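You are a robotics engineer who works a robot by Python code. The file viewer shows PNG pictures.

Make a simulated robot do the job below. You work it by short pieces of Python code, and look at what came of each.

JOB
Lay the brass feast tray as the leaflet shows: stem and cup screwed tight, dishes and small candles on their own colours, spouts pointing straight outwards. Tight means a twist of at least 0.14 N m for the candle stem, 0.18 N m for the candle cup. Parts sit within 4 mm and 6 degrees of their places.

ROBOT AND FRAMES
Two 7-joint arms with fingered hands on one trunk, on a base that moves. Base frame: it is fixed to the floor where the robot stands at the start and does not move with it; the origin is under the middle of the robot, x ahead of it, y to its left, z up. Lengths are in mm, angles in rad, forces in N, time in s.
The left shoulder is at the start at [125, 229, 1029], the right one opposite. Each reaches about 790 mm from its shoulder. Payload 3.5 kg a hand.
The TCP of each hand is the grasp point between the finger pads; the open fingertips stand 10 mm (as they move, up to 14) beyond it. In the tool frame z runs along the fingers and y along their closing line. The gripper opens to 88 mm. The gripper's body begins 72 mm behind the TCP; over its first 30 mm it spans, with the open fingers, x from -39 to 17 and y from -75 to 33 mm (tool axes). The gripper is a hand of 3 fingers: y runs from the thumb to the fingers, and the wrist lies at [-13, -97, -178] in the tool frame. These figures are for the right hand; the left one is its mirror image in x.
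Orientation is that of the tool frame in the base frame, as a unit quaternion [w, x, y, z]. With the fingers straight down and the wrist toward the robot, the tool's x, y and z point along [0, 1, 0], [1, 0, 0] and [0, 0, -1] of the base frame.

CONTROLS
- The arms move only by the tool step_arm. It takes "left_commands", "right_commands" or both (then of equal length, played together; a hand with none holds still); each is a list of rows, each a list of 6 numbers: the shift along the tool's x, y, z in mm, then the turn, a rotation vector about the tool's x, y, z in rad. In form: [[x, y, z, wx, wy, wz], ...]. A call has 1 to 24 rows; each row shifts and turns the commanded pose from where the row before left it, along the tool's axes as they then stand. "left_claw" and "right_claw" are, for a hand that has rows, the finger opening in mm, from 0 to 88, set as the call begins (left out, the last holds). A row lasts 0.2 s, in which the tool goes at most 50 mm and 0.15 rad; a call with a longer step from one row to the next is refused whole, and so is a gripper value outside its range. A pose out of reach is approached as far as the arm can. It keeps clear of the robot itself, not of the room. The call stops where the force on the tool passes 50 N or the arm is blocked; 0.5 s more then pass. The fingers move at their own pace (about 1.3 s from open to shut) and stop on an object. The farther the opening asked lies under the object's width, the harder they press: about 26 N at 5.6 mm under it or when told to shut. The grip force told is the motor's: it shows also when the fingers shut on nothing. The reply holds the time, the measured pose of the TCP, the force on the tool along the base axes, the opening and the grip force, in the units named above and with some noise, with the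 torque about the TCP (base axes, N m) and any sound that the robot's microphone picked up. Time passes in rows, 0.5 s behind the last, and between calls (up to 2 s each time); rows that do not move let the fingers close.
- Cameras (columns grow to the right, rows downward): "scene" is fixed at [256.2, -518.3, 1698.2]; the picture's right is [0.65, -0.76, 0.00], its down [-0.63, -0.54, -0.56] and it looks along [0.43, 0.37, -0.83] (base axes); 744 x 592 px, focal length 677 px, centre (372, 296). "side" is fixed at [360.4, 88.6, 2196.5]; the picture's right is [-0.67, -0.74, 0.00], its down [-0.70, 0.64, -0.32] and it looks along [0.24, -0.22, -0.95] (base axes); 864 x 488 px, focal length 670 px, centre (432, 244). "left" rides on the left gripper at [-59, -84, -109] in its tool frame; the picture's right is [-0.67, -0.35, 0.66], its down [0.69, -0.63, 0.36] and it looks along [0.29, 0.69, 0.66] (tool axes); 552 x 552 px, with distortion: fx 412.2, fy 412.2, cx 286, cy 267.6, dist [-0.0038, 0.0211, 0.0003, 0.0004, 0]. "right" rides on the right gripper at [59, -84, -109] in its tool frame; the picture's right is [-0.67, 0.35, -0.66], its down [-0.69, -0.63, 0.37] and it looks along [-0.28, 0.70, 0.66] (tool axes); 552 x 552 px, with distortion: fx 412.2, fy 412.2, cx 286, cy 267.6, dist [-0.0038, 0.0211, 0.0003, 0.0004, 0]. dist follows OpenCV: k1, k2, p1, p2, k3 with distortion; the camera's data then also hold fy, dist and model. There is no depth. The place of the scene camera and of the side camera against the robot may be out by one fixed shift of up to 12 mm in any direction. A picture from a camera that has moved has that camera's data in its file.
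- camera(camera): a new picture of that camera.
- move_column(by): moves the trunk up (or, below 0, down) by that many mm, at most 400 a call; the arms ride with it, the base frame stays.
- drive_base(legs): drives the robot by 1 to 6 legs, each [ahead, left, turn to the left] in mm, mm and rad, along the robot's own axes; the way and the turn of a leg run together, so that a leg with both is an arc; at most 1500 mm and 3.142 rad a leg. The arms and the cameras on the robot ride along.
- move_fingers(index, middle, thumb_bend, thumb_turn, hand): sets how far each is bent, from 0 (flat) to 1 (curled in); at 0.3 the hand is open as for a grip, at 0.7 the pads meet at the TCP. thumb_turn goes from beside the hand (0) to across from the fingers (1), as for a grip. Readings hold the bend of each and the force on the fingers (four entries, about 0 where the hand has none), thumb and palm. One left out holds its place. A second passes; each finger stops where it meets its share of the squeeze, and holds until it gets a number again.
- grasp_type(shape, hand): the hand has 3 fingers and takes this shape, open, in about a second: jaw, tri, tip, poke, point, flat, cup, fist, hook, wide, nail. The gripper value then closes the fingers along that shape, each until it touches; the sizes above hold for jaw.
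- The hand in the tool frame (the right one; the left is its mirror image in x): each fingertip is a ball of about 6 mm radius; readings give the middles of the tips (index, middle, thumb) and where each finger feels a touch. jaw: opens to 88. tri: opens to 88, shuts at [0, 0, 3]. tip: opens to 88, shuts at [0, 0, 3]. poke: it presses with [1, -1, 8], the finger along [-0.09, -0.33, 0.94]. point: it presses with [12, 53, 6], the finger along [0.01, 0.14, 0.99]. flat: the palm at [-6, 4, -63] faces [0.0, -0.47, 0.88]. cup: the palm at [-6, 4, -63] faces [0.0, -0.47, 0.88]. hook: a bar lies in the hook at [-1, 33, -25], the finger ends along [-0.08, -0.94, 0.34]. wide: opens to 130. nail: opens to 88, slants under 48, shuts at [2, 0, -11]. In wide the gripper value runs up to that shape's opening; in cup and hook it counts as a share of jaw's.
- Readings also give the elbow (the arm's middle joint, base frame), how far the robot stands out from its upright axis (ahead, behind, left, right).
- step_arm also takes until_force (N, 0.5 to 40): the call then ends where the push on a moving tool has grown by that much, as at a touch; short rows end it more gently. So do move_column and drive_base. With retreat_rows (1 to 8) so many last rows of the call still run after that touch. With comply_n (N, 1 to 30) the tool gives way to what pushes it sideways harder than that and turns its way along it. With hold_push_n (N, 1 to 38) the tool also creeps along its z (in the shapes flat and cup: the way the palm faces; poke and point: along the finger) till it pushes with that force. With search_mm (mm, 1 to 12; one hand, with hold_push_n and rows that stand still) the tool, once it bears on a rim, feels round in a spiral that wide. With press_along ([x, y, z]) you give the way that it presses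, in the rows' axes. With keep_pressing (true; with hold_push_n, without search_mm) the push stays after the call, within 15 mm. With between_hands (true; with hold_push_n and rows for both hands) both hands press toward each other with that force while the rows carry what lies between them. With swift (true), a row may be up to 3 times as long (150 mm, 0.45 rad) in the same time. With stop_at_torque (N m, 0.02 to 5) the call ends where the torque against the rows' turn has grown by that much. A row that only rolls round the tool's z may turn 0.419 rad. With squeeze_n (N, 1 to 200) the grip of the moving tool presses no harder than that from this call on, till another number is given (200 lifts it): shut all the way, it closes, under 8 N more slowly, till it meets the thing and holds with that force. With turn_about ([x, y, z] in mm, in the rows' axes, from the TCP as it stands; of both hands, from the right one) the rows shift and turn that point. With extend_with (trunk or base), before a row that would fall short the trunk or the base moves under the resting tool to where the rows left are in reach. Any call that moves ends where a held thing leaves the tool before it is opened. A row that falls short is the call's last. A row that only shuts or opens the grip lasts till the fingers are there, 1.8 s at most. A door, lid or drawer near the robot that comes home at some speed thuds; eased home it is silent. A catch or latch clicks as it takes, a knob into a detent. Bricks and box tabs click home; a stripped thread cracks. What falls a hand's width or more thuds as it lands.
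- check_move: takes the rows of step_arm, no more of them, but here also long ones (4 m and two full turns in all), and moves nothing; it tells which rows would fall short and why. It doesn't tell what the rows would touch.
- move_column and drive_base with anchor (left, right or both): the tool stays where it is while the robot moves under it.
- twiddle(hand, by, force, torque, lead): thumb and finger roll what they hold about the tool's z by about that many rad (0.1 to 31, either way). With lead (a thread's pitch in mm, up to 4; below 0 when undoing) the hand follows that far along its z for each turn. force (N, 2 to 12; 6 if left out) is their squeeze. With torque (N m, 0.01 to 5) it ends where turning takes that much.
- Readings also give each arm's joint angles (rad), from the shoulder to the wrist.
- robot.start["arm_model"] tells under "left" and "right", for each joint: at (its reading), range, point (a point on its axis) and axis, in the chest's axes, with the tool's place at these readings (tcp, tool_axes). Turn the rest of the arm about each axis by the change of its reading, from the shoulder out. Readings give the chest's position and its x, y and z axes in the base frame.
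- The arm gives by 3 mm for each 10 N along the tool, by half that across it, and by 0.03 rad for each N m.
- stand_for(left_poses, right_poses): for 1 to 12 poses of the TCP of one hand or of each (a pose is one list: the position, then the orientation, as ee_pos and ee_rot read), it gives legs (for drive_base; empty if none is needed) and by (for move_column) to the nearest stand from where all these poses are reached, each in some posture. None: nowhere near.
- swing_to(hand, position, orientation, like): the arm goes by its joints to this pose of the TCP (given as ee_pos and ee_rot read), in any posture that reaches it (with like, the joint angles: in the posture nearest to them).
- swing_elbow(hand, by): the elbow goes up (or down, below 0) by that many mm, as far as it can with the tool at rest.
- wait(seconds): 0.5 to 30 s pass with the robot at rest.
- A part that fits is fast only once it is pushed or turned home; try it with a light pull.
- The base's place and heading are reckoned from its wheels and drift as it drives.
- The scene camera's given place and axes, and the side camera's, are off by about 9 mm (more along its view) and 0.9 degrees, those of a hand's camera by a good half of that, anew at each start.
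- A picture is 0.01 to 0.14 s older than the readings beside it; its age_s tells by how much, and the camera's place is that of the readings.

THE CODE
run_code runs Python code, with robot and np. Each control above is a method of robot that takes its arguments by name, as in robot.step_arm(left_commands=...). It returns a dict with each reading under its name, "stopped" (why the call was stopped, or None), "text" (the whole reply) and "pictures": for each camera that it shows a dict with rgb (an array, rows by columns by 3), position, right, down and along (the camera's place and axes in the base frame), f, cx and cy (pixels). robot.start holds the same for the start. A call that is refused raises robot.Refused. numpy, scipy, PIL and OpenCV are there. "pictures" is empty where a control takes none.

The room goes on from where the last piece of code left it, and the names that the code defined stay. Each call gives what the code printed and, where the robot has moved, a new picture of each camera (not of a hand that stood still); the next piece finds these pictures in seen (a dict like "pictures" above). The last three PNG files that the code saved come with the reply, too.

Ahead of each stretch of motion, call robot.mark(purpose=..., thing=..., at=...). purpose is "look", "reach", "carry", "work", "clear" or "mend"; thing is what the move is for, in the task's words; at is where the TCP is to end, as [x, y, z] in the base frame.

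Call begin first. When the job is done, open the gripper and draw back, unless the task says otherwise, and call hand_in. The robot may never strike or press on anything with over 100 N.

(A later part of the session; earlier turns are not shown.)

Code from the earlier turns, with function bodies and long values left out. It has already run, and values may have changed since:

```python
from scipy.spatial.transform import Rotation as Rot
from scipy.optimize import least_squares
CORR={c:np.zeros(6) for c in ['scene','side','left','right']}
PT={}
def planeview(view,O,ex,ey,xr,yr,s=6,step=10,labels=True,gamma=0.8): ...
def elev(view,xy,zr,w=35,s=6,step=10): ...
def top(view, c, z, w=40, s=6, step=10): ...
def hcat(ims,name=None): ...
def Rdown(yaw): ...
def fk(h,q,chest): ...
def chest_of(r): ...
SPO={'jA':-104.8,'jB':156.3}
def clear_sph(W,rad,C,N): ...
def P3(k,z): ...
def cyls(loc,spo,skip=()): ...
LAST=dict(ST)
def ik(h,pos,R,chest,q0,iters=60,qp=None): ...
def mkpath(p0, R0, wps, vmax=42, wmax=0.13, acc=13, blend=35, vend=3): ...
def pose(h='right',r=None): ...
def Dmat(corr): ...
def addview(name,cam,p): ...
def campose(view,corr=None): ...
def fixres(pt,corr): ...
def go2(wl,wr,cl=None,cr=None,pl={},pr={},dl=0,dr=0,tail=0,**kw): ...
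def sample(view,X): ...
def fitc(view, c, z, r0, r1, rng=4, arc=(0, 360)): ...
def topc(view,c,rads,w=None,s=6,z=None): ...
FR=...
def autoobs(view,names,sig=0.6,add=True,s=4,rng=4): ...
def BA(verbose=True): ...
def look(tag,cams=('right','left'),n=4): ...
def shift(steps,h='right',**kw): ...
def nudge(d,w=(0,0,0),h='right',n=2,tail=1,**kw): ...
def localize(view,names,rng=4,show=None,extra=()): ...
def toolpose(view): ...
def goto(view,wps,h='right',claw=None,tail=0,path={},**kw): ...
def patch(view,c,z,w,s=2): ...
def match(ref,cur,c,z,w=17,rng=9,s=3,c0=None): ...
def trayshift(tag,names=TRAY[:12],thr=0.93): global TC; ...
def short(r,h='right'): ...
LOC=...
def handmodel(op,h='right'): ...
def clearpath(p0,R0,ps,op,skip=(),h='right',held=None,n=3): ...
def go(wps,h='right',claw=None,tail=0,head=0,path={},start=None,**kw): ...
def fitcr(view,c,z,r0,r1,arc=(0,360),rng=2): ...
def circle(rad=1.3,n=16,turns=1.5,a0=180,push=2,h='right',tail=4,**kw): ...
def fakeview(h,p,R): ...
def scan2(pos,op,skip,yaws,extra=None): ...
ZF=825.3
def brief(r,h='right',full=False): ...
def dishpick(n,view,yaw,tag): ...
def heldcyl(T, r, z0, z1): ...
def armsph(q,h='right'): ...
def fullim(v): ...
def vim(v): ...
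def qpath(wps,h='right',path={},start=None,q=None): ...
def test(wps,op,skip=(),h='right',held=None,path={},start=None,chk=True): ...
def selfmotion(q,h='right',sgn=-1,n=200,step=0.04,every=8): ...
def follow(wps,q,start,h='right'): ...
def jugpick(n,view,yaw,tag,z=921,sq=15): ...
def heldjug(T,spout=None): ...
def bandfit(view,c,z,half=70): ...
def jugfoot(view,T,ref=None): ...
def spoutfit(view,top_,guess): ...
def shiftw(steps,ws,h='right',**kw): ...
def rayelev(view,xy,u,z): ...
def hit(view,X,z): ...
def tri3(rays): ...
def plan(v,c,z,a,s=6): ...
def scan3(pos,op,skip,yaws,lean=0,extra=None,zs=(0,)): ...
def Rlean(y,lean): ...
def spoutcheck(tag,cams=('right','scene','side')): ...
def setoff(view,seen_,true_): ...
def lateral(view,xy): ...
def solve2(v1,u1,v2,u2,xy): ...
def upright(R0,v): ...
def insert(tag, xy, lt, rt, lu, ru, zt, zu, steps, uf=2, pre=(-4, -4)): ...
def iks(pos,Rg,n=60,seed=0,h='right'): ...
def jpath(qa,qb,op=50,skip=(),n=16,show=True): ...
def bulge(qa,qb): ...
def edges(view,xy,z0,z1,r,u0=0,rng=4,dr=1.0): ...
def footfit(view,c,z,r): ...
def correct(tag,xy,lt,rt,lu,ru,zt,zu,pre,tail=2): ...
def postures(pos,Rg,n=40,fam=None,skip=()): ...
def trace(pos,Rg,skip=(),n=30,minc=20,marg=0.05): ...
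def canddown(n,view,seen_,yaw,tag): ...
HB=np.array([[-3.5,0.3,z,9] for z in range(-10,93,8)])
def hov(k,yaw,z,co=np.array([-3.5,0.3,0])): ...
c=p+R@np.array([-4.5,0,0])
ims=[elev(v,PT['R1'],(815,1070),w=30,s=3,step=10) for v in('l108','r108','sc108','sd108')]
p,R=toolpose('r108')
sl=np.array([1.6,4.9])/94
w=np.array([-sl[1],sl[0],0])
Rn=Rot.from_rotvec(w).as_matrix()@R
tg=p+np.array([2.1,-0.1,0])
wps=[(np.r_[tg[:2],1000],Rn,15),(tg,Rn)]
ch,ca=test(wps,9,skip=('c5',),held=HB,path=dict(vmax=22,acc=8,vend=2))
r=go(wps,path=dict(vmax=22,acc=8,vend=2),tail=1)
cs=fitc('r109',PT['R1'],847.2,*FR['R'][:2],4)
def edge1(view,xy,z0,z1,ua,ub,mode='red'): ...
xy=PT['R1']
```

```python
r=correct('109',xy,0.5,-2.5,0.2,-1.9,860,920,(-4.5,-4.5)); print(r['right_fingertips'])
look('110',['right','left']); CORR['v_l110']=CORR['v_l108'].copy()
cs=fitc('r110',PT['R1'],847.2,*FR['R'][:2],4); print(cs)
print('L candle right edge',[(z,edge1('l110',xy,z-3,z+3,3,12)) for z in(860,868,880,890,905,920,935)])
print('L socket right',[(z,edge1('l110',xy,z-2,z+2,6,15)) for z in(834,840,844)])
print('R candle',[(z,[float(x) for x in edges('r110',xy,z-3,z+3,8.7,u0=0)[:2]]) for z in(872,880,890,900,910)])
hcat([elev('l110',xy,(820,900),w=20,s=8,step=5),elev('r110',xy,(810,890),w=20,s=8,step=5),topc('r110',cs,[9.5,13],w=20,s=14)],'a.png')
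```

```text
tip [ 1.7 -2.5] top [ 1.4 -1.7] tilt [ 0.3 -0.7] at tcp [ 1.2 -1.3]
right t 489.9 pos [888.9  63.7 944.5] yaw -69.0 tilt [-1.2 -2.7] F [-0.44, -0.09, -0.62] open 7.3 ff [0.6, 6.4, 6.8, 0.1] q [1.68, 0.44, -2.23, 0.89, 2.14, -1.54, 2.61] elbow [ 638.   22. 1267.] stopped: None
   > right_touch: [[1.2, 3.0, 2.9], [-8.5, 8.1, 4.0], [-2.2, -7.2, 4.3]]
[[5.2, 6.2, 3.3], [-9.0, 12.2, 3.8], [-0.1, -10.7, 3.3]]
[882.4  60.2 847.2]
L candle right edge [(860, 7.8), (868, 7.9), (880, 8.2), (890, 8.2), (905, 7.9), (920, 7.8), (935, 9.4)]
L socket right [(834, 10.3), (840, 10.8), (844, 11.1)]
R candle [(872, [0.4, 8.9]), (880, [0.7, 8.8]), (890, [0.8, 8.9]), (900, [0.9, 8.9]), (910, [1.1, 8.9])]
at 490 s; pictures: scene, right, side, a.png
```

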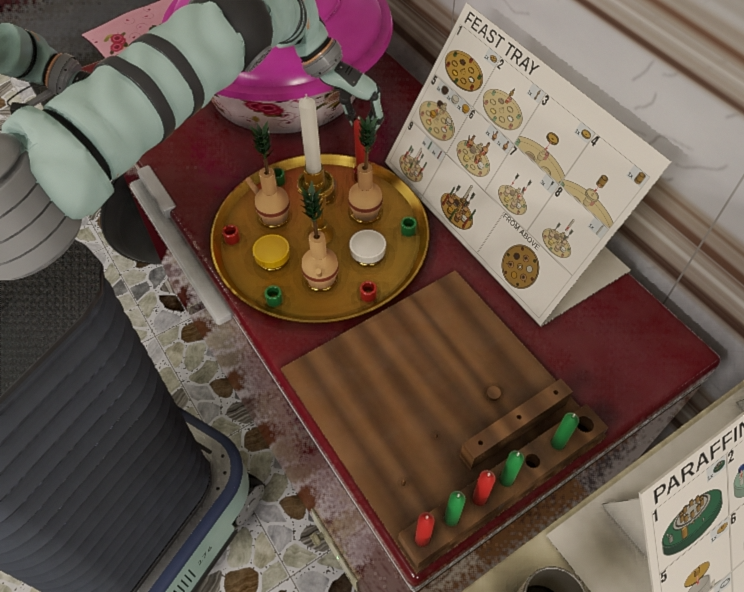

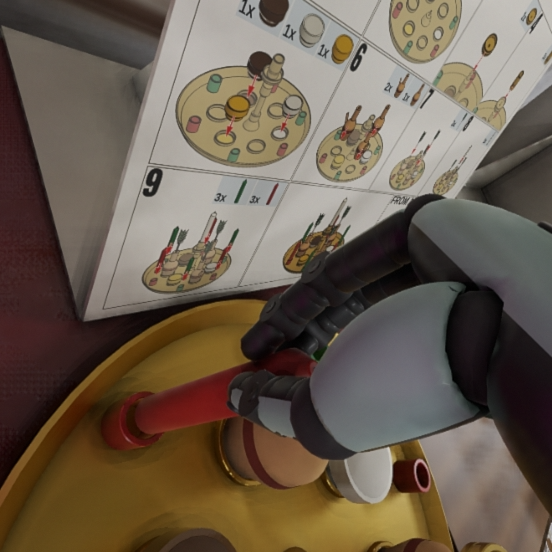

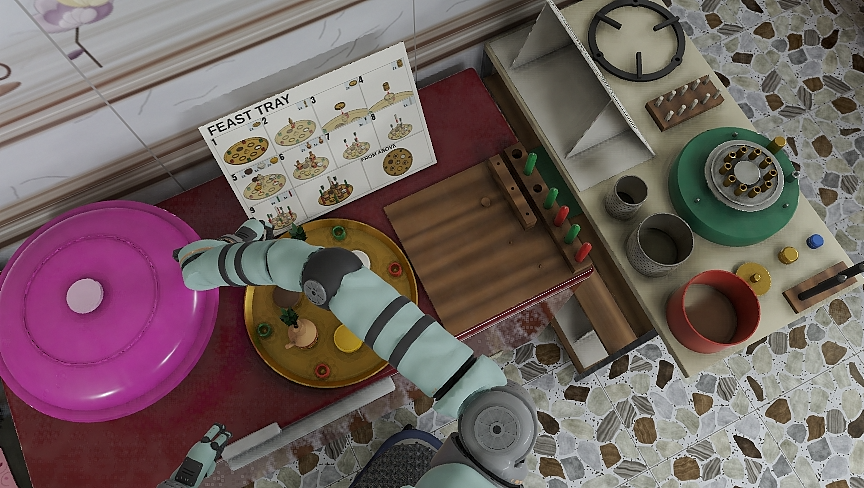

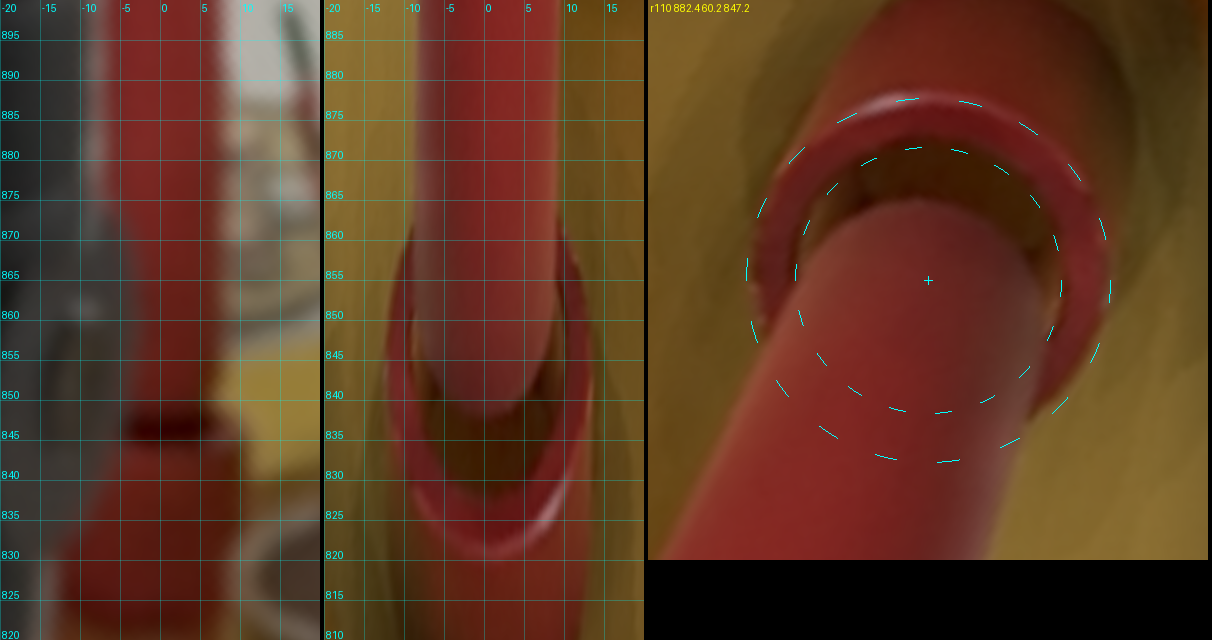

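```python
r=shift([[0.1,1.2,-0.5],[0,0,-1.5],[0,0,-2],[0,0,-2],[0,0,-3],[0,0,-4],[0,0,-4],[0,0,-3],[0,0,-3],[0,0,-2],[0,0,-2],[0,0,-2]],until_force=2.5); print(r['right_fingertips'])
look('111',['right','left']); CORR['v_l111']=CORR['v_l108'].copy()
hcat([elev('l111',xy,(820,950),w=20,s=5,step=5),elev('r111',xy,(810,950),w=20,s=5,step=5),top('r111',xy,847.2,20,14,5)],'a.png')
```

```text
right t 492.8 pos [889.   64.1 919.4] yaw -69.0 tilt [-1.3 -2.5] F [0.0, 0.0, 0.6] open 7.4 ff [0.9, 7.1, 7.2, 0.0] q [1.6, 0.41, -2.16, 0.83, 2.08, -1.56, 2.61] elbow [ 638.   22. 1243.] stopped: stopped in row 12 (right hand): the force on the tool changed by as much as was asked; the commanded pose now lies on the row's line, as far along as the tool got
   > right_touch: [[0.8, 3.0, 3.4], [-8.8, 8.8, 2.8], [-1.1, -7.3, 3.5]]
[[5.2, 6.2, 3.3], [-8.9, 12.4, 2.9], [0.7, -10.4, 2.1]]
at 493 s; pictures: scene, right, side, a.png
```

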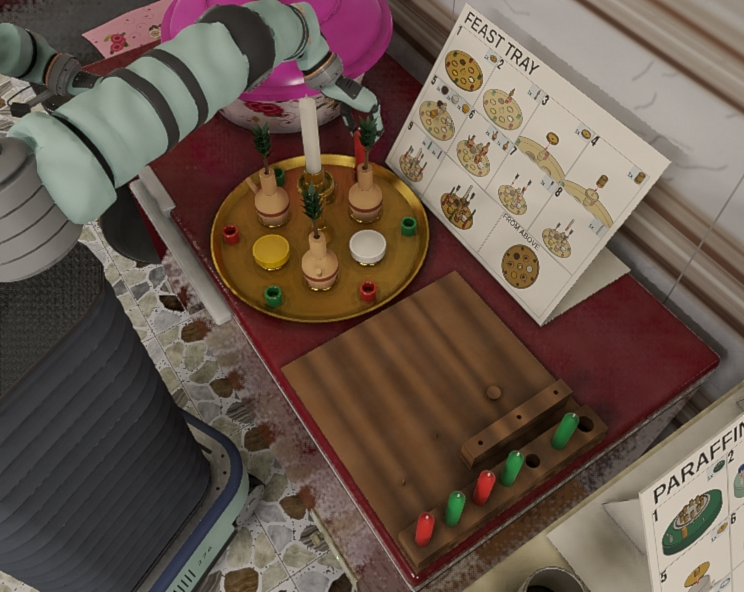

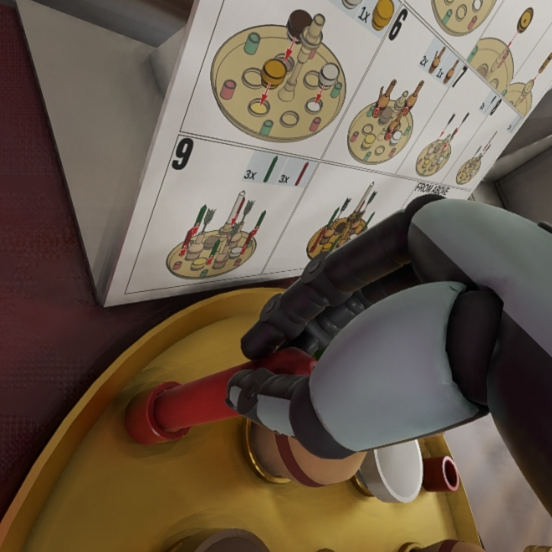

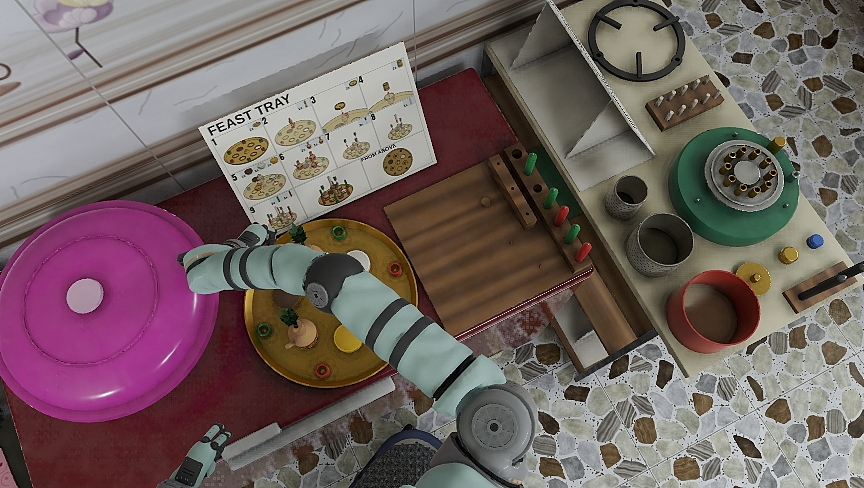

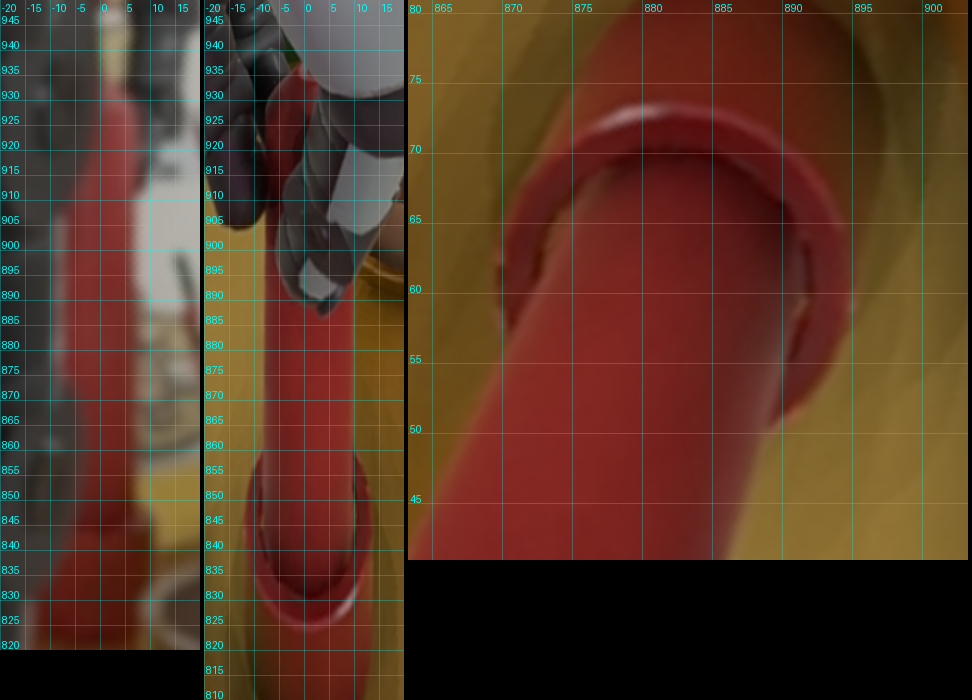

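```python
LOC['c5']=P3('R1',ZF); CO=np.array([-1.0,-0.6,0])
p,R=pose()
for yw in(-50,-65,-80):
    Rg=Rdown(yw); tg=np.r_[PT['c6'][:2],0]-Rg@CO
    wps=[(p+[-3,-1,50],None,10),(np.array([890,55,1045]),Rdown(-69),35),(np.array([895,-40,1055]),Rdown(-69),60),(np.array([850,-220,1045]),Rdown(yw*.5-35),120),(tg+[10,12,1010],Rg,40),(tg+[0,0,972],Rg)]
    print(yw); test(wps,36,skip=('c5',))
    C,N=cyls(LOC,SPO,('c6',)); print('  at grip',clearpath(tg+[0,0,950],Rg,[(tg+[0,0,923],Rg)],36,('c6',),'right',None))
```

```text
-50
22 rows; hand 17.0 ('pot', 'sph80', 'row', 0) | arm (36.6, 'big', 0) True q [1.62, 1.9, -2.45, 1.41, 1.38, -0.44, 1.37] elbow [ 404. -307. 1331.]
every row is in reach
  at grip (np.float64(47.2), 'c4', 'sph26', 'row', 0)
-65
22 rows; hand 17.0 ('pot', 'sph80', 'row', 0) | arm (36.6, 'big', 0) True q [1.63, 1.85, -2.44, 1.42, 1.37, -0.66, 1.75] elbow [ 418. -303. 1331.]
every row is in reach
  at grip (np.float64(47.2), 'srack', 'sph31', 'row', 0)
-80
22 rows; hand 17.0 ('pot', 'sph80', 'row', 0) | arm (36.6, 'big', 0) True q [1.63, 1.78, -2.44, 1.38, 1.49, -0.86, 2.0] elbow [ 439. -297. 1330.]
every row is in reach
  at grip (np.float64(46.1), 'srack', 'sph31', 'row', 0)
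at 493 s; pictures: scene, side
```

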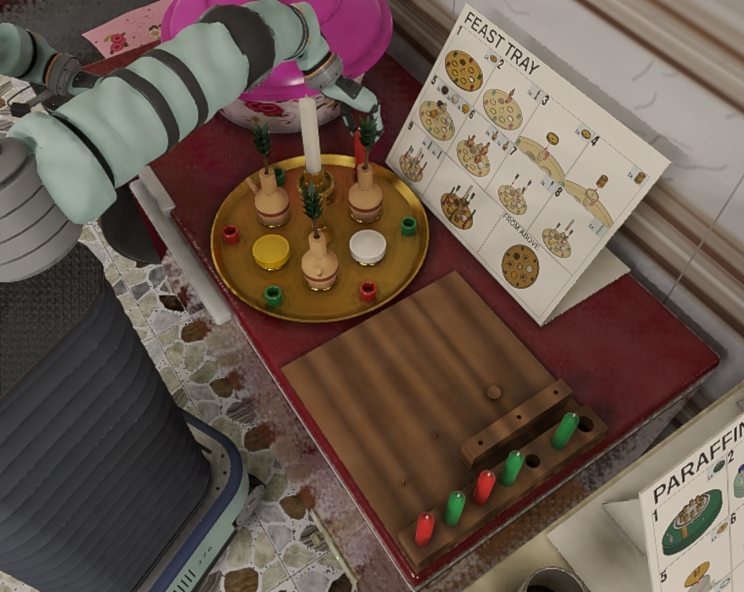

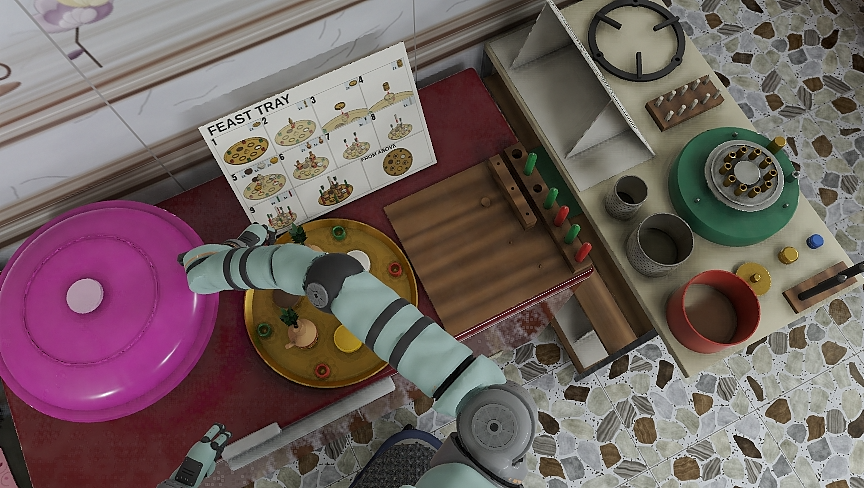

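```python
robot.mark(purpose='clear',thing='red small candle',at=[888,62,1045])
r=robot.step_arm(right_commands=[[0]*6]*2,right_claw=36); brief(r)
p,R=pose(); yw=-55
r=go([(p+[-2,-1,45],None,10),(np.array([889,58,1030]),Rdown(-69))],path=dict(vend=18))
Rg=Rdown(yw); tg=np.r_[PT['c6'][:2],0]-Rg@CO
wps=[(np.array([895,-30,1055]),Rdown(-69),60),(np.array([850,-220,1045]),Rdown(-62),120),(tg+[10,12,1010],Rg,40),(tg+[0,0,972],Rg)]
ch,ca=test(wps,36); assert ch>12 and ca>25
robot.mark(purpose='reach',thing='green small candle',at=[float(tg[0]),float(tg[1]),923])
r=go(wps)
look('112',['right']); v='r112'
hcat([vim(v),top(v,PT['c6'],940,14,14,5),elev(v,PT['c6'],(820,955),w=20,s=4,step=10)],'a.png')
```

```text
right t 494.5 pos [888.3  64.2 919.6] yaw -69.0 tilt [-1.3 -2.6] F [0.07, 0.07, 0.44] open 33.6 ff [0.1, 0.1, 0.1, 0.0] q [1.6, 0.41, -2.16, 0.83, 2.08, -1.56, 2.61] elbow [ 638.   22. 1243.] stopped: None
right t 496.1 pos [ 890.9   60.1 1030.7] yaw -68.7 tilt [-0.   0.2] F [-1.2, 0.0, 0.1] open 33.6 ff [0.1, 0.1, 0.1, 0.1] q [1.83, 0.61, -2.12, 1.09, 2.15, -1.66, 2.65] elbow [ 634.  -17. 1332.] stopped: None
19 rows; hand 26.3 ('c6', 'sph31', 'row', 18) | arm (84.0, 'big', 4) True q [1.59, 1.89, -2.41, 1.42, 1.35, -0.52, 1.52] elbow [ 408. -306. 1330.]
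every row is in reach
right t 500.8 pos [ 670.  -477.6  972.5] yaw -55.2 tilt [-0.2 -0.1] F [-0.5, 0.4, -0.4] open 33.6 ff [0.1, 0.1, 0.1, 0.0] q [1.47, 1.92, -2.26, 1.45, 1.34, -0.56, 1.53] elbow [ 400. -310. 1329.] stopped: None
at 501 s; pictures: scene, right, side, a.png
```

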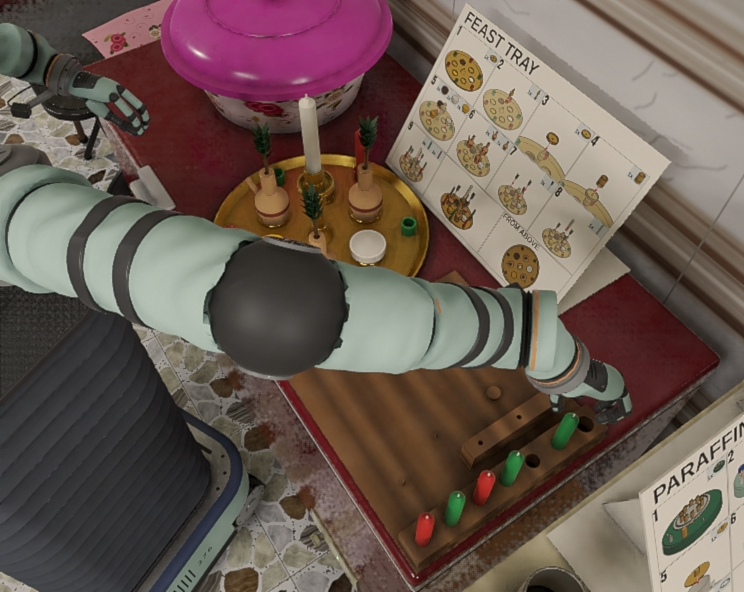

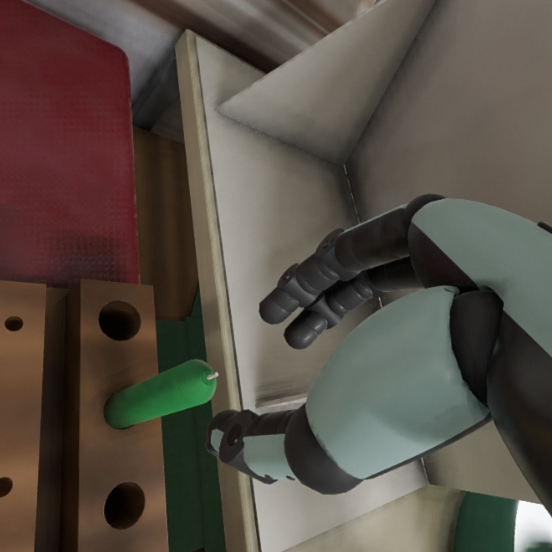

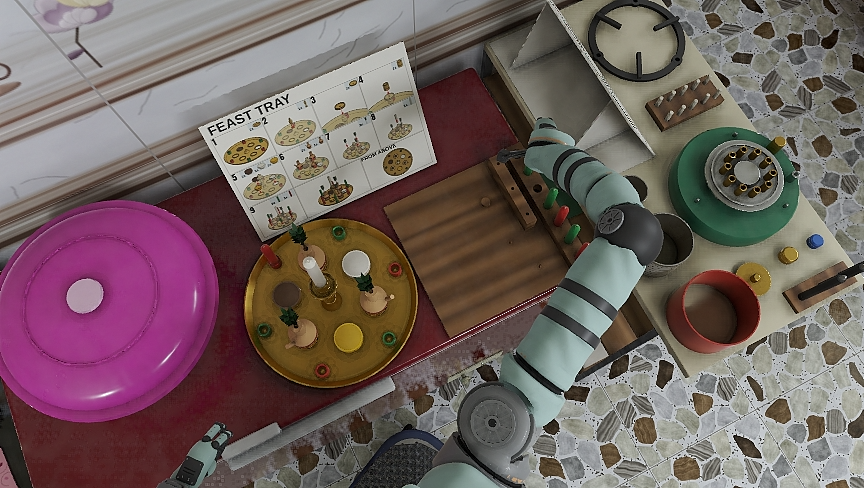

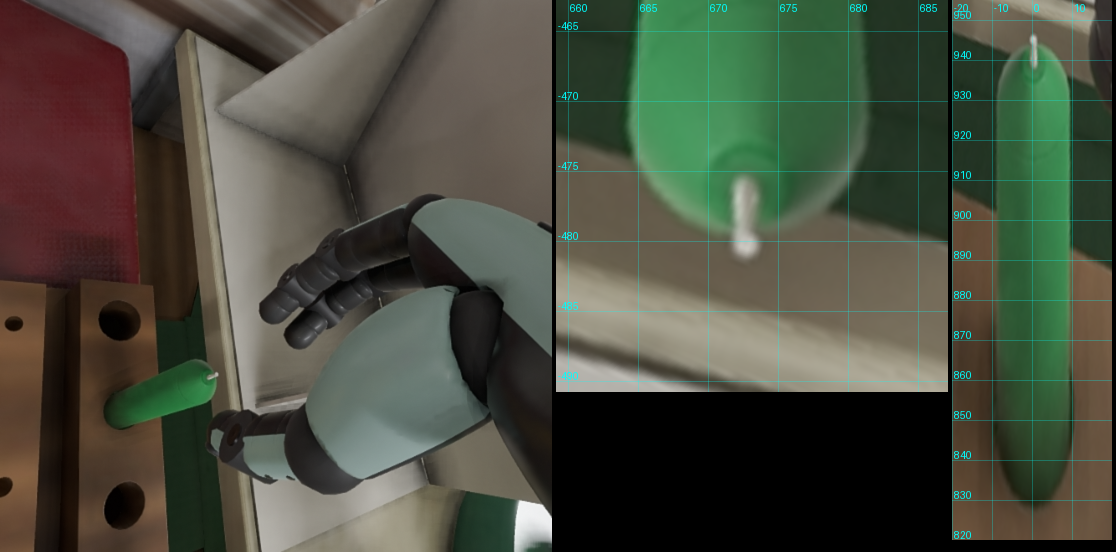

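```python
def canddown(n,view,seen_,yaw,tag):
    setoff(view,seen_,PT[n]); p,R=toolpose(view); Rg=Rdown(yaw); tg=np.r_[PT[n][:2],0]-Rg@CO
    wps=[(tg+[0,0,955],Rg,6),(tg+[0,0,923],None)]
    ch,ca=test(wps,36,skip=(n,),start=(p,R),path=dict(vmax=13,acc=7,vend=2)); assert ch>7
    r=go(wps,start=(p,R),claw=36,path=dict(vmax=13,acc=7,vend=2))
    look(tag,['right']); v='r'+tag; p,R=toolpose(v)
    # view in the tool's own frame at the wick base
    im=planeview(v,p+R@np.array([0,0,-(940-p[2])]),R[:,0],R[:,1],(-12,12),(-12,12),16,2)
    hcat([vim(v),im,elev(v,p+R@CO,(820,955),w=20,s=4,step=10)],'a.png'); return p,R
p,R=canddown('c6','r112',[672.7,-476.0],-55,'113')
```

```text
6 rows; hand 48.4 ('srack', 'sph31', 'row', 5) | arm (108.4, 'c4', 5) True q [1.33, 1.75, -2.32, 1.36, 1.18, -0.37, 1.75] elbow [ 439. -302. 1309.]
every row is in reach
right t 502.4 pos [ 674.5 -474.4  922.7] yaw -55.2 tilt [-0.   0.2] F [-0.7, -0.2, 0.2] open 33.6 ff [0.0, 0.1, 0.0, 0.1] q [1.18, 1.79, -2.12, 1.39, 1.18, -0.42, 1.74] elbow [ 432. -309. 1307.] stopped: None
at 502 s; pictures: scene, right, side, a.png
```

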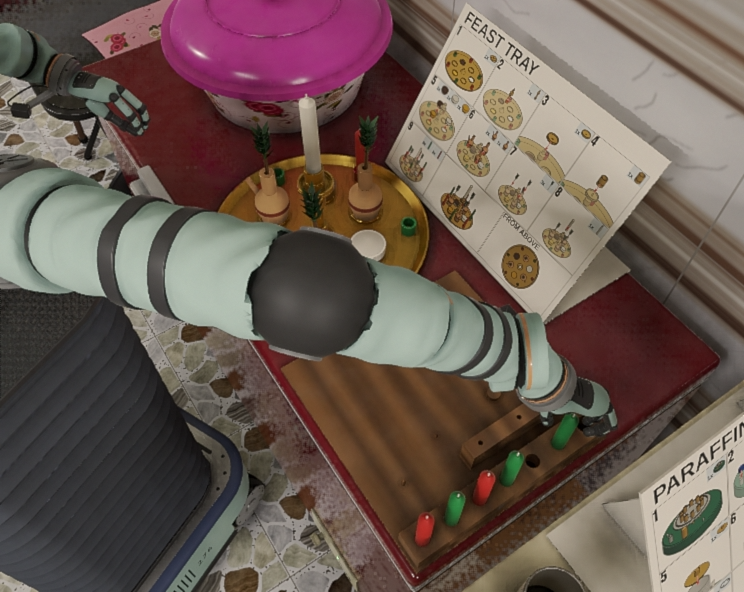

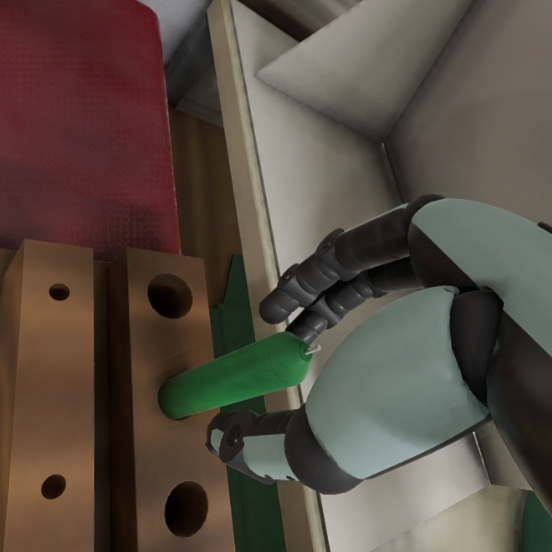

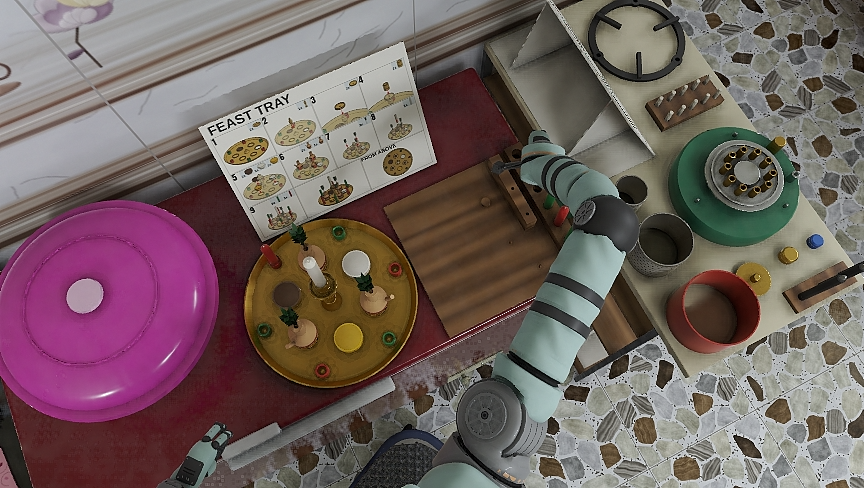

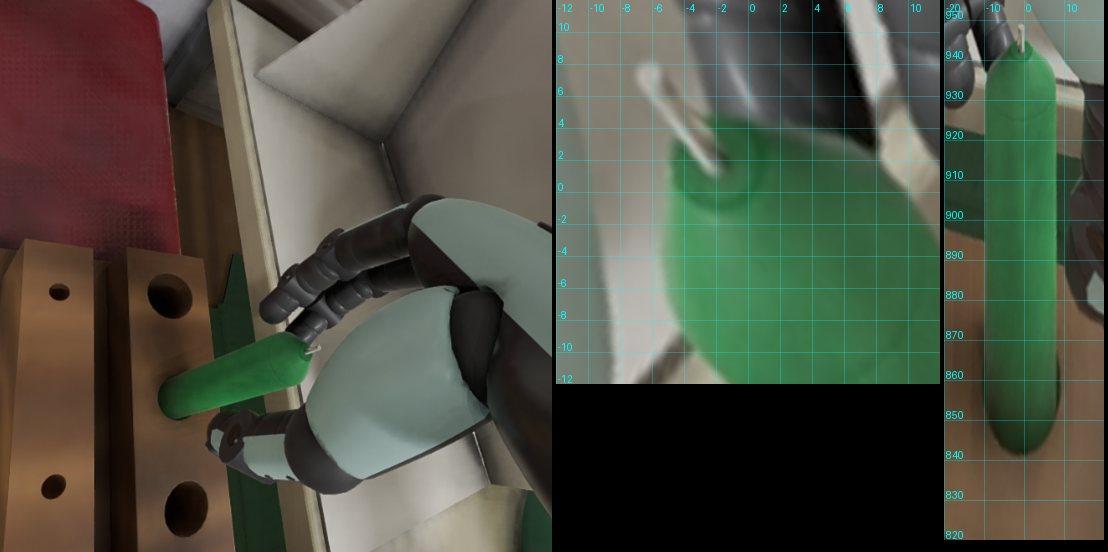

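```python
def candgrip(dx,dy,dz=0,sq=10):
    r=robot.step_arm(right_commands=[[dx/2,dy/2,dz/2,0,0,0]]*2+[[0]*6]*4,right_claw=0,squeeze_n=sq); brief(r)
    T=np.array(r['right_fingertips'])[:,:2]; s=least_squares(lambda c:np.linalg.norm(T-c,axis=1)-12.3,[0,0]); print('tips',T.tolist(),'centre',s.x,s.fun); return r,s.x
def tipc(r):
    T=np.array(r['right_fingertips'])[:,:2]; s=least_squares(lambda c:np.linalg.norm(T-c,axis=1)-12.3,[0,0]); print('centre',s.x,s.fun); return s.x
r,cc=candgrip(-1.5,2.2,-0.5)
ff=r['right_finger forces']
if ff[4]>3 and ff[0]+ff[1]>3:
    robot.mark(purpose='carry',thing='green small candle',at=[780,166,952])
    r=shift([[0,0,3]]+[[0,0,6]]*6,until_force=5); cc=tipc(r)
```

```text
right t 504.1 pos [ 675.4 -478.   922.2] yaw -55.2 tilt [-0.   0.2] F [-0.3, -0.32, 0.3] open 7.0 ff [5.6, 2.2, 7.5, 0.0] q [1.18, 1.78, -2.12, 1.37, 1.21, -0.41, 1.7] elbow [ 431. -306. 1308.] stopped: None
   > right_touch: [[4.1, 8.2, 3.7], [-6.2, 6.1, 3.6], [-0.1, -9.7, 3.3]]
tips [[5.7, 10.2], [-9.0, 8.7], [0.1, -13.0]] centre [-0.6 -0.5] [0.1 0.1 0.2]
right t 506.0 pos [ 675.4 -476.8  960.5] yaw -55.2 tilt [0.1 0.2] F [-0.6, 0.5, 0.2] open 7.1 ff [8.4, 4.0, 10.7, 0.0] q [1.25, 1.88, -2.07, 1.43, 1.34, -0.52, 1.54] elbow [ 407. -308. 1326.] stopped: None
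   > right_touch: [[2.9, 7.9, 4.0], [-6.5, 5.0, 3.5], [-0.4, -8.2, 3.7]]
centre [-0.9 -0.3] [0.3 0.2 0.4]
at 506 s; pictures: scene, right, side
```

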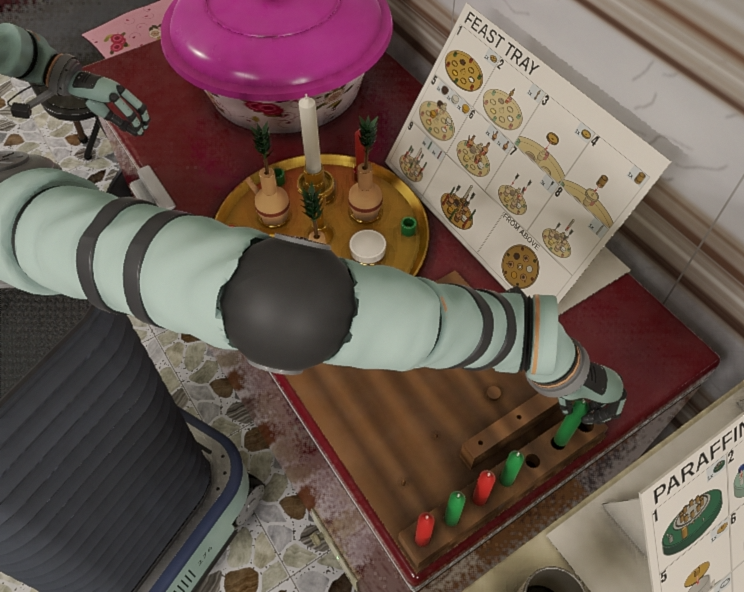

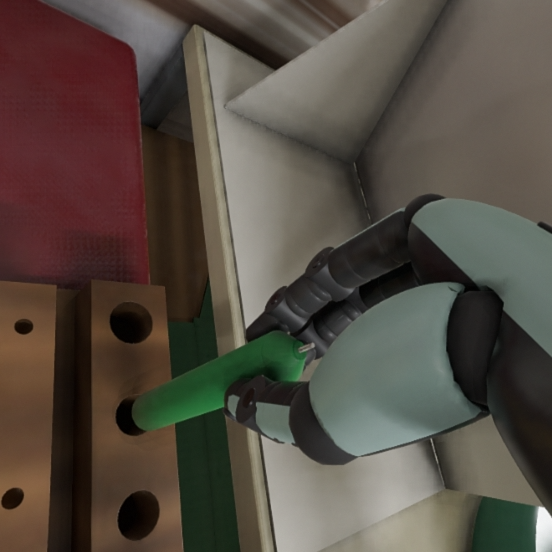

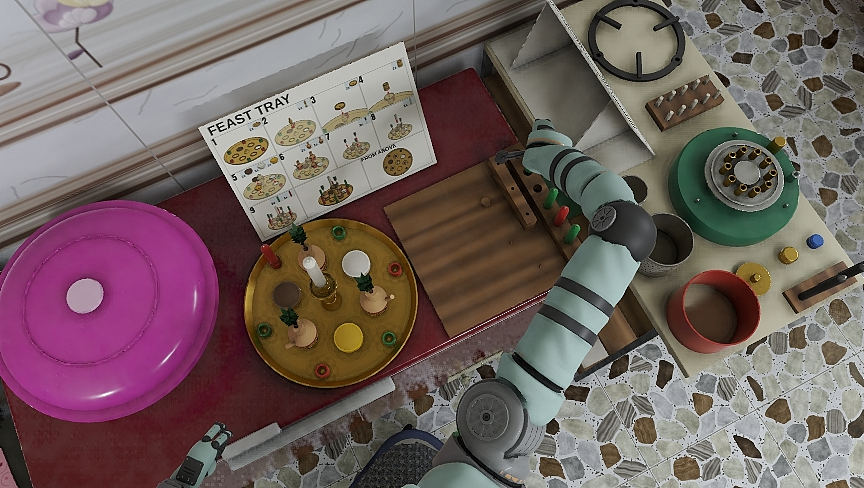

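```python
co=np.array([-0.8,-0.4,0]); HB=np.array([[co[0],co[1],z,9] for z in range(-10,93,8)])
p,R=pose()
for yaw in(-35,-45,-55):
    t,Rg=hov('G1',yaw,951,co)
    wps=[(p+[6,10,50],None,30),(np.array([850,-220,1060]),Rdown(-55),120),(np.array([895,-30,1070]),Rdown(-55),60),(np.array([870,110,1070]),Rdown(yaw),60),(np.r_[t[:2],1050],Rg)]
    print(yaw); test(wps,9,skip=('c6',),held=HB)
    q=np.array(LAST['right_joint angles'])
    for p_,R_ in mkpath(p,R,wps): q,ok=ik('right',p_,R_,chest_of(LAST),q)
    C,N=cyls(LOC,SPO,('c6',))
    for z in np.linspace(1045,917,8): q,ok=ik('right',np.r_[t[:2],z],Rg,chest_of(LAST),q)
    S=armsph(q); print('   down',q.round(2).tolist(),fk('right',q,chest_of(LAST))[2][3].round(),ok,clear_sph(S[:,:3],S[:,3],C,N),clearpath(np.r_[t[:2],1050],Rg,[(np.r_[t[:2],z],Rg) for z in np.linspace(1040,917,12)],36,('c6',),'right',None))
```

```text
-35
23 rows; hand 28.1 ('s1', 'held', 'row', 15) | arm (89.5, 'big', 13) True q [1.83, 0.72, -1.8, 1.72, 1.82, -1.77, 2.74] elbow [ 627.  -42. 1344.]
every row is in reach
   down [1.58, 0.57, -1.87, 1.57, 1.54, -1.62, 2.79] [ 640.  -21. 1255.] True (np.float64(50.32730511883729), 's2', np.int64(1)) (np.float64(19.0), 's2', 'sph56', 'row', 11)
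-45
23 rows; hand 28.1 ('s1', 'held', 'row', 15) | arm (89.6, 'big', 13) True q [1.86, 0.66, -1.83, 1.64, 1.95, -1.83, 2.88] elbow [ 627.  -24. 1348.]
every row is in reach
   down [1.6, 0.51, -1.89, 1.48, 1.68, -1.68, 2.92] [ 639.   -3. 1256.] True (np.float64(57.040633683414754), 's2', np.int64(1)) (np.float64(27.5), 's2', 'sph55', 'row', 11)
-55
23 rows; hand 28.1 ('s1', 'held', 'row', 15) | arm (89.7, 'big', 13) True q [1.94, 0.59, -1.95, 1.55, 2.11, -1.8, 2.97] elbow [ 622.    2. 1363.]
every row is in reach
   down [1.75, 0.39, -2.13, 1.39, 1.91, -1.52, 2.97] [ 632.   41. 1287.] True (np.float64(70.4193256092386), 's2', np.int64(1)) (np.float64(28.4), 'pot', 'sph80', 'row', 11)
at 506 s; pictures: scene, side
```

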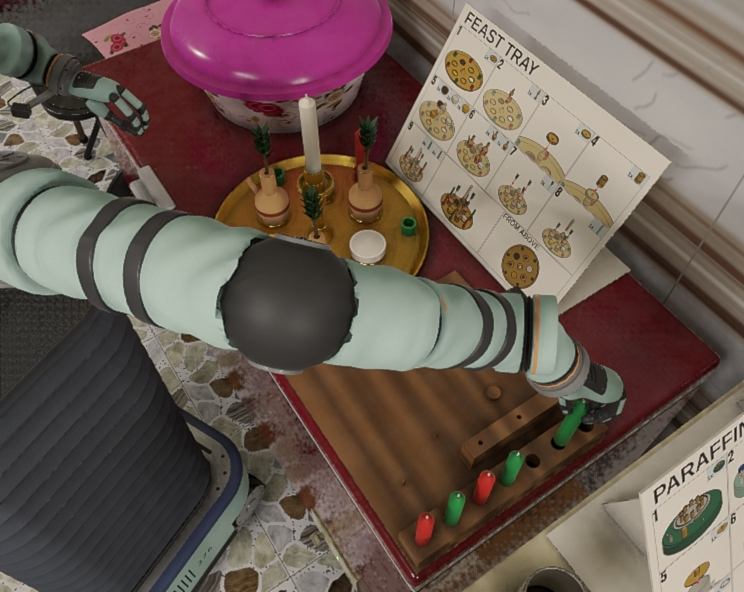

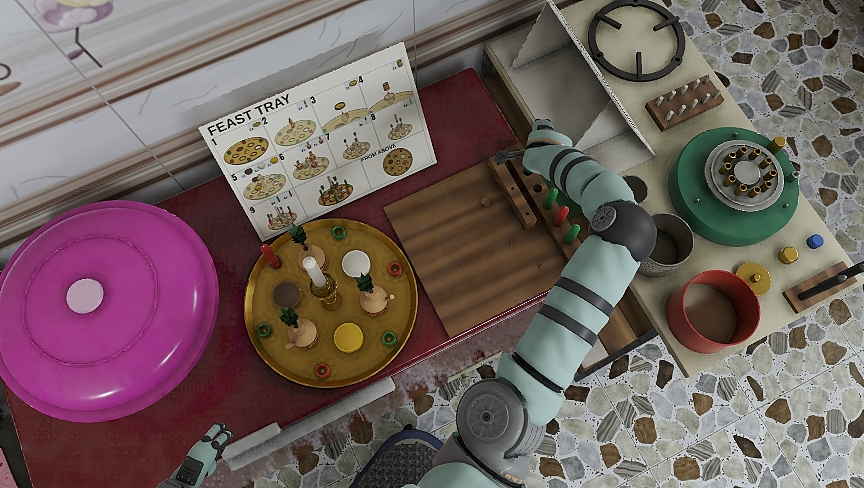

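```python
yaw=-42; t,Rg=hov('G1',yaw,951,co)
wps=[(p+[6,10,50],None,30),(np.array([850,-220,1060]),Rdown(-55),120),(np.array([895,-30,1070]),Rdown(-55),60),(np.array([870,110,1070]),Rdown(yaw),60),(np.r_[t[:2],1055],Rg,25),(np.r_[t[:2],1020],Rg)]
ch,ca=test(wps,9,skip=('c6',),held=HB); assert ch>20 and ca>40
r=go(wps,path=dict(vend=8)); cc=tipc(r)
wps=[(t,Rg)]
ch,ca=test(wps,9,skip=('c6',),held=HB,path=dict(vmax=22,acc=8,vend=2)); assert ch>5 and ca>30
r=go(wps,path=dict(vmax=22,acc=8,vend=2),tail=1); cc=tipc(r)
look('114',['right','left']); xy=PT['G1']
localize('l114',['G1','R3'],rng=6)
cs=fitc('r114',xy,847.2,*FR['G'][:2],4); print(cs)
hcat([vim('l114'),elev('l114',xy,(820,970),w=25,s=5,step=10),elev('r114',xy,(800,970),w=25,s=5,step=10),topc('r114',cs,[9.5,13],w=20,s=10)],'a.png')
```

```text
23 rows; hand 28.1 ('s1', 'held', 'row', 15) | arm (88.6, 'big', 12) True q [1.8, 0.65, -1.84, 1.65, 1.85, -1.78, 2.86] elbow [ 632.  -25. 1328.]
every row is in reach
right t 511.1 pos [ 777.6  167.4 1020.5] yaw -41.9 tilt [ 0.1 -0.2] F [0.2, 0.2, 0.1] open 7.5 ff [8.2, 4.3, 10.3, 0.1] q [1.83, 0.65, -1.86, 1.67, 1.86, -1.76, 2.88] elbow [ 628.  -23. 1341.] stopped: None
   > right_touch: [[3.8, 8.0, 3.4], [-7.4, 6.0, 3.0], [-1.2, -9.2, 3.0]]
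centre [-1.  -0.7] [0.6 0.4 0.8]
7 rows; hand 8.8 ('G1', 'held', 'row', 6) | arm (79.4, 's2', 6) True q [1.68, 0.58, -1.89, 1.58, 1.71, -1.68, 2.88] elbow [ 639.  -11. 1285.]
every row is in reach
right t 513.0 pos [783.  167.2 951.9] yaw -41.9 tilt [ 0.1 -0.2] F [0.1, -0.4, 0.3] open 7.5 ff [8.3, 4.3, 10.3, 0.0] q [1.69, 0.57, -1.9, 1.58, 1.71, -1.68, 2.88] elbow [ 638.  -13. 1291.] stopped: None
   > right_touch: [[2.8, 8.1, 3.9], [-7.0, 5.8, 2.9], [0.6, -8.7, 3.2]]
centre [-1.  -0.7] [0.6 0.4 0.8]
loc l114 [ 2.6 -0.9  0.3] [-0.04, -0.05, 0.02] res px [0.6 0.6]
[779.6 165.8 847.2]
at 513 s; pictures: scene, right, side, a.png
```

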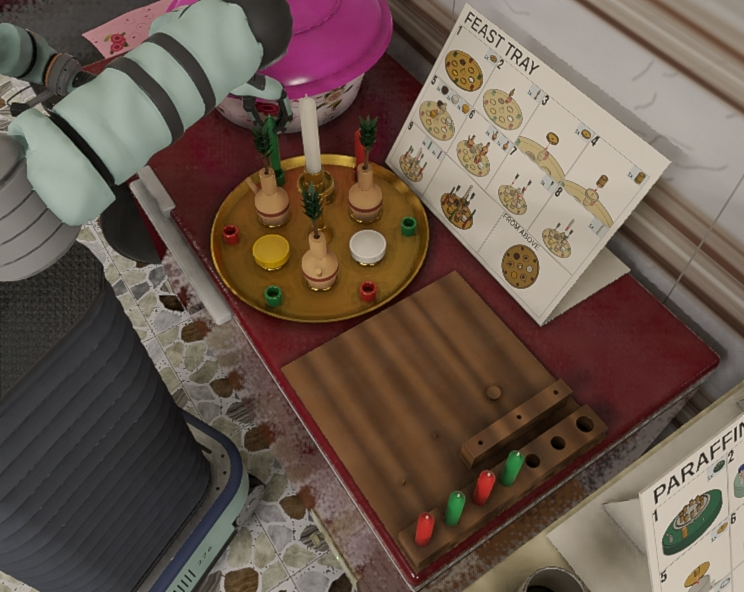

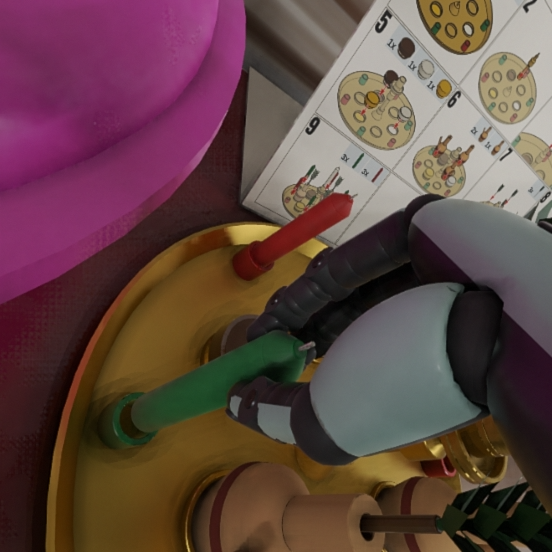

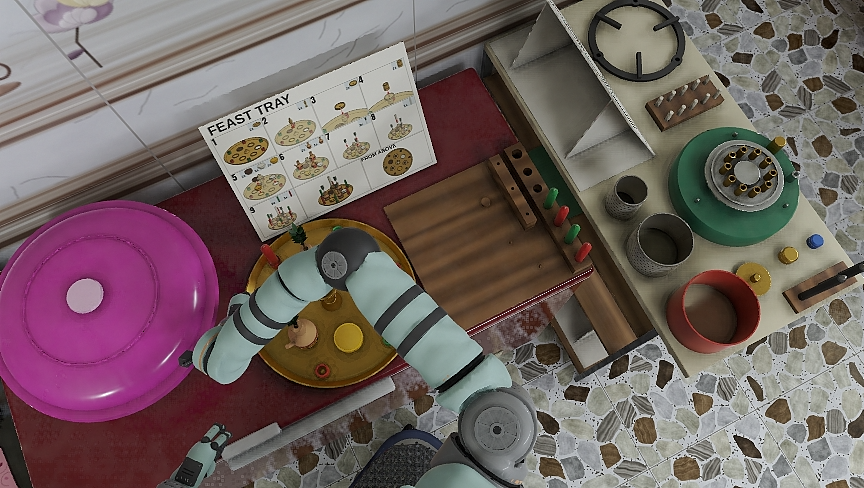

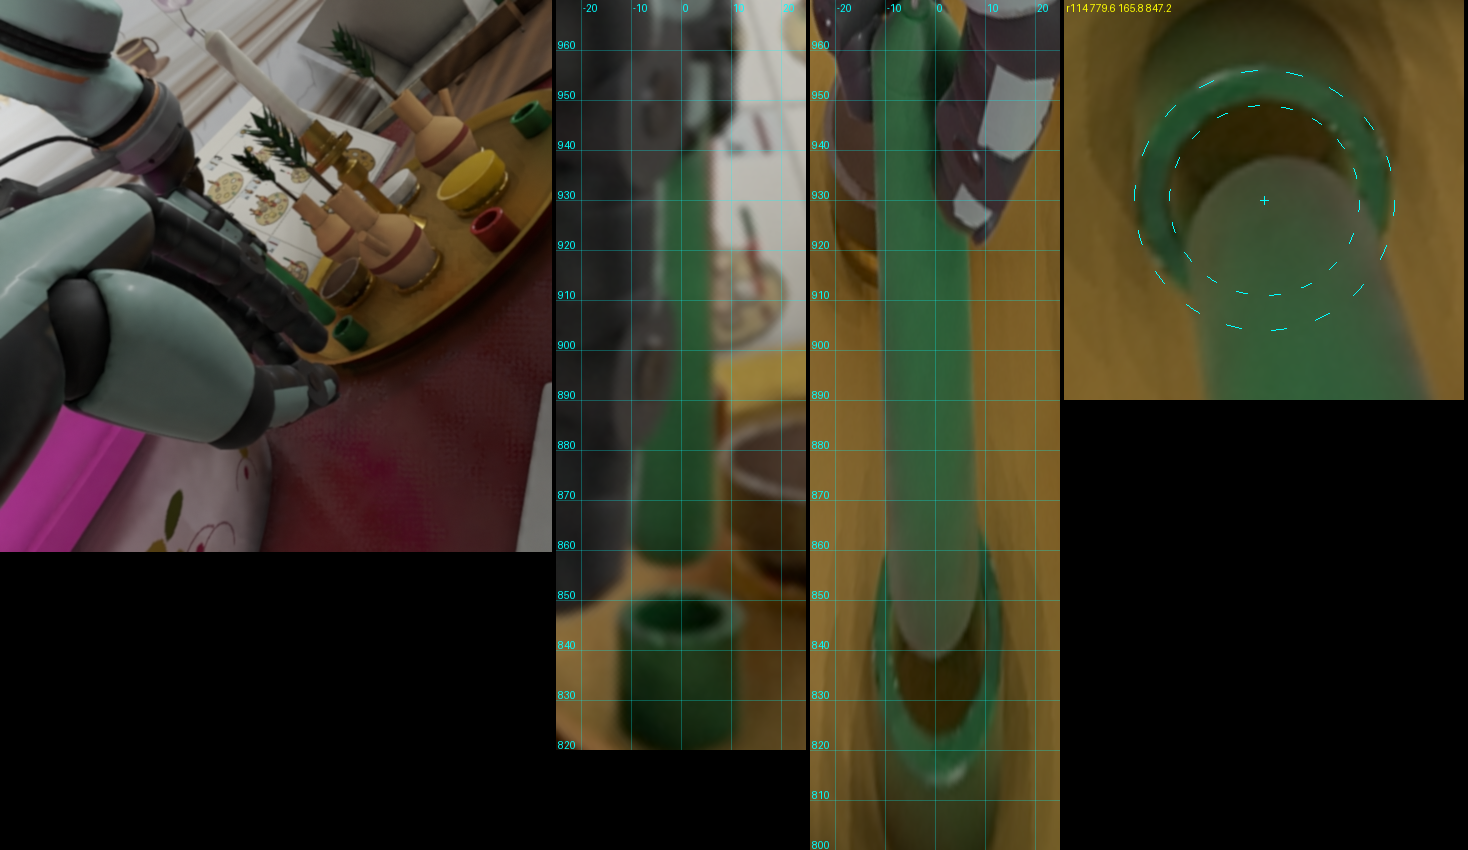

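```python
def cm(tag,xy,zl=(866,872,878),zr=(872,880,890,900,910)):
    print('lat',lateral('l'+tag,xy),lateral('r'+tag,xy))
    print('L candle',[(z,[float(x) for x in edges('l'+tag,xy,z-3,z+3,8.6,u0=0)[:2]]) for z in zl])
    print('L right edge',[(z,edge1('l'+tag,xy,z-3,z+3,2,12)) for z in(866,880,890,905,920,930)])
    print('L socket',[(z,[float(x) for x in edges('l'+tag,xy,z-3,z+3,12.5)[:2]]) for z in(830,838)])
    print('R candle',[(z,[float(x) for x in edges('r'+tag,xy,z-3,z+3,8.9,u0=0)[:2]]) for z in zr])
    print('R socket',[(z,[float(x) for x in edges('r'+tag,xy,z-2,z+2,12.7)[:2]]) for z in(836,840,844)])
cm('114',xy)
```

```text
lat [-0.7 -0.7] [-1.  -0.2]
L candle [(866, [-1.3, 7.6]), (872, [-2.2, 8.3]), (878, [-1.8, 8.2])]
L right edge [(866, 6.3), (880, 10.6), (890, 9.0), (905, 6.3), (920, 7.1), (930, 6.5)]
L socket [(830, [-0.6, 11.8]), (838, [-0.6, 11.8])]
R candle [(872, [-0.8, 9.0]), (880, [-1.1, 9.0]), (890, [-1.4, 8.9]), (900, [-1.7, 8.9]), (910, [-2.2, 9.2])]
R socket [(836, [0.5, 12.4]), (840, [0.3, 13.0]), (844, [0.6, 12.9])]
at 513 s; pictures: none, as the robot has not moved
```

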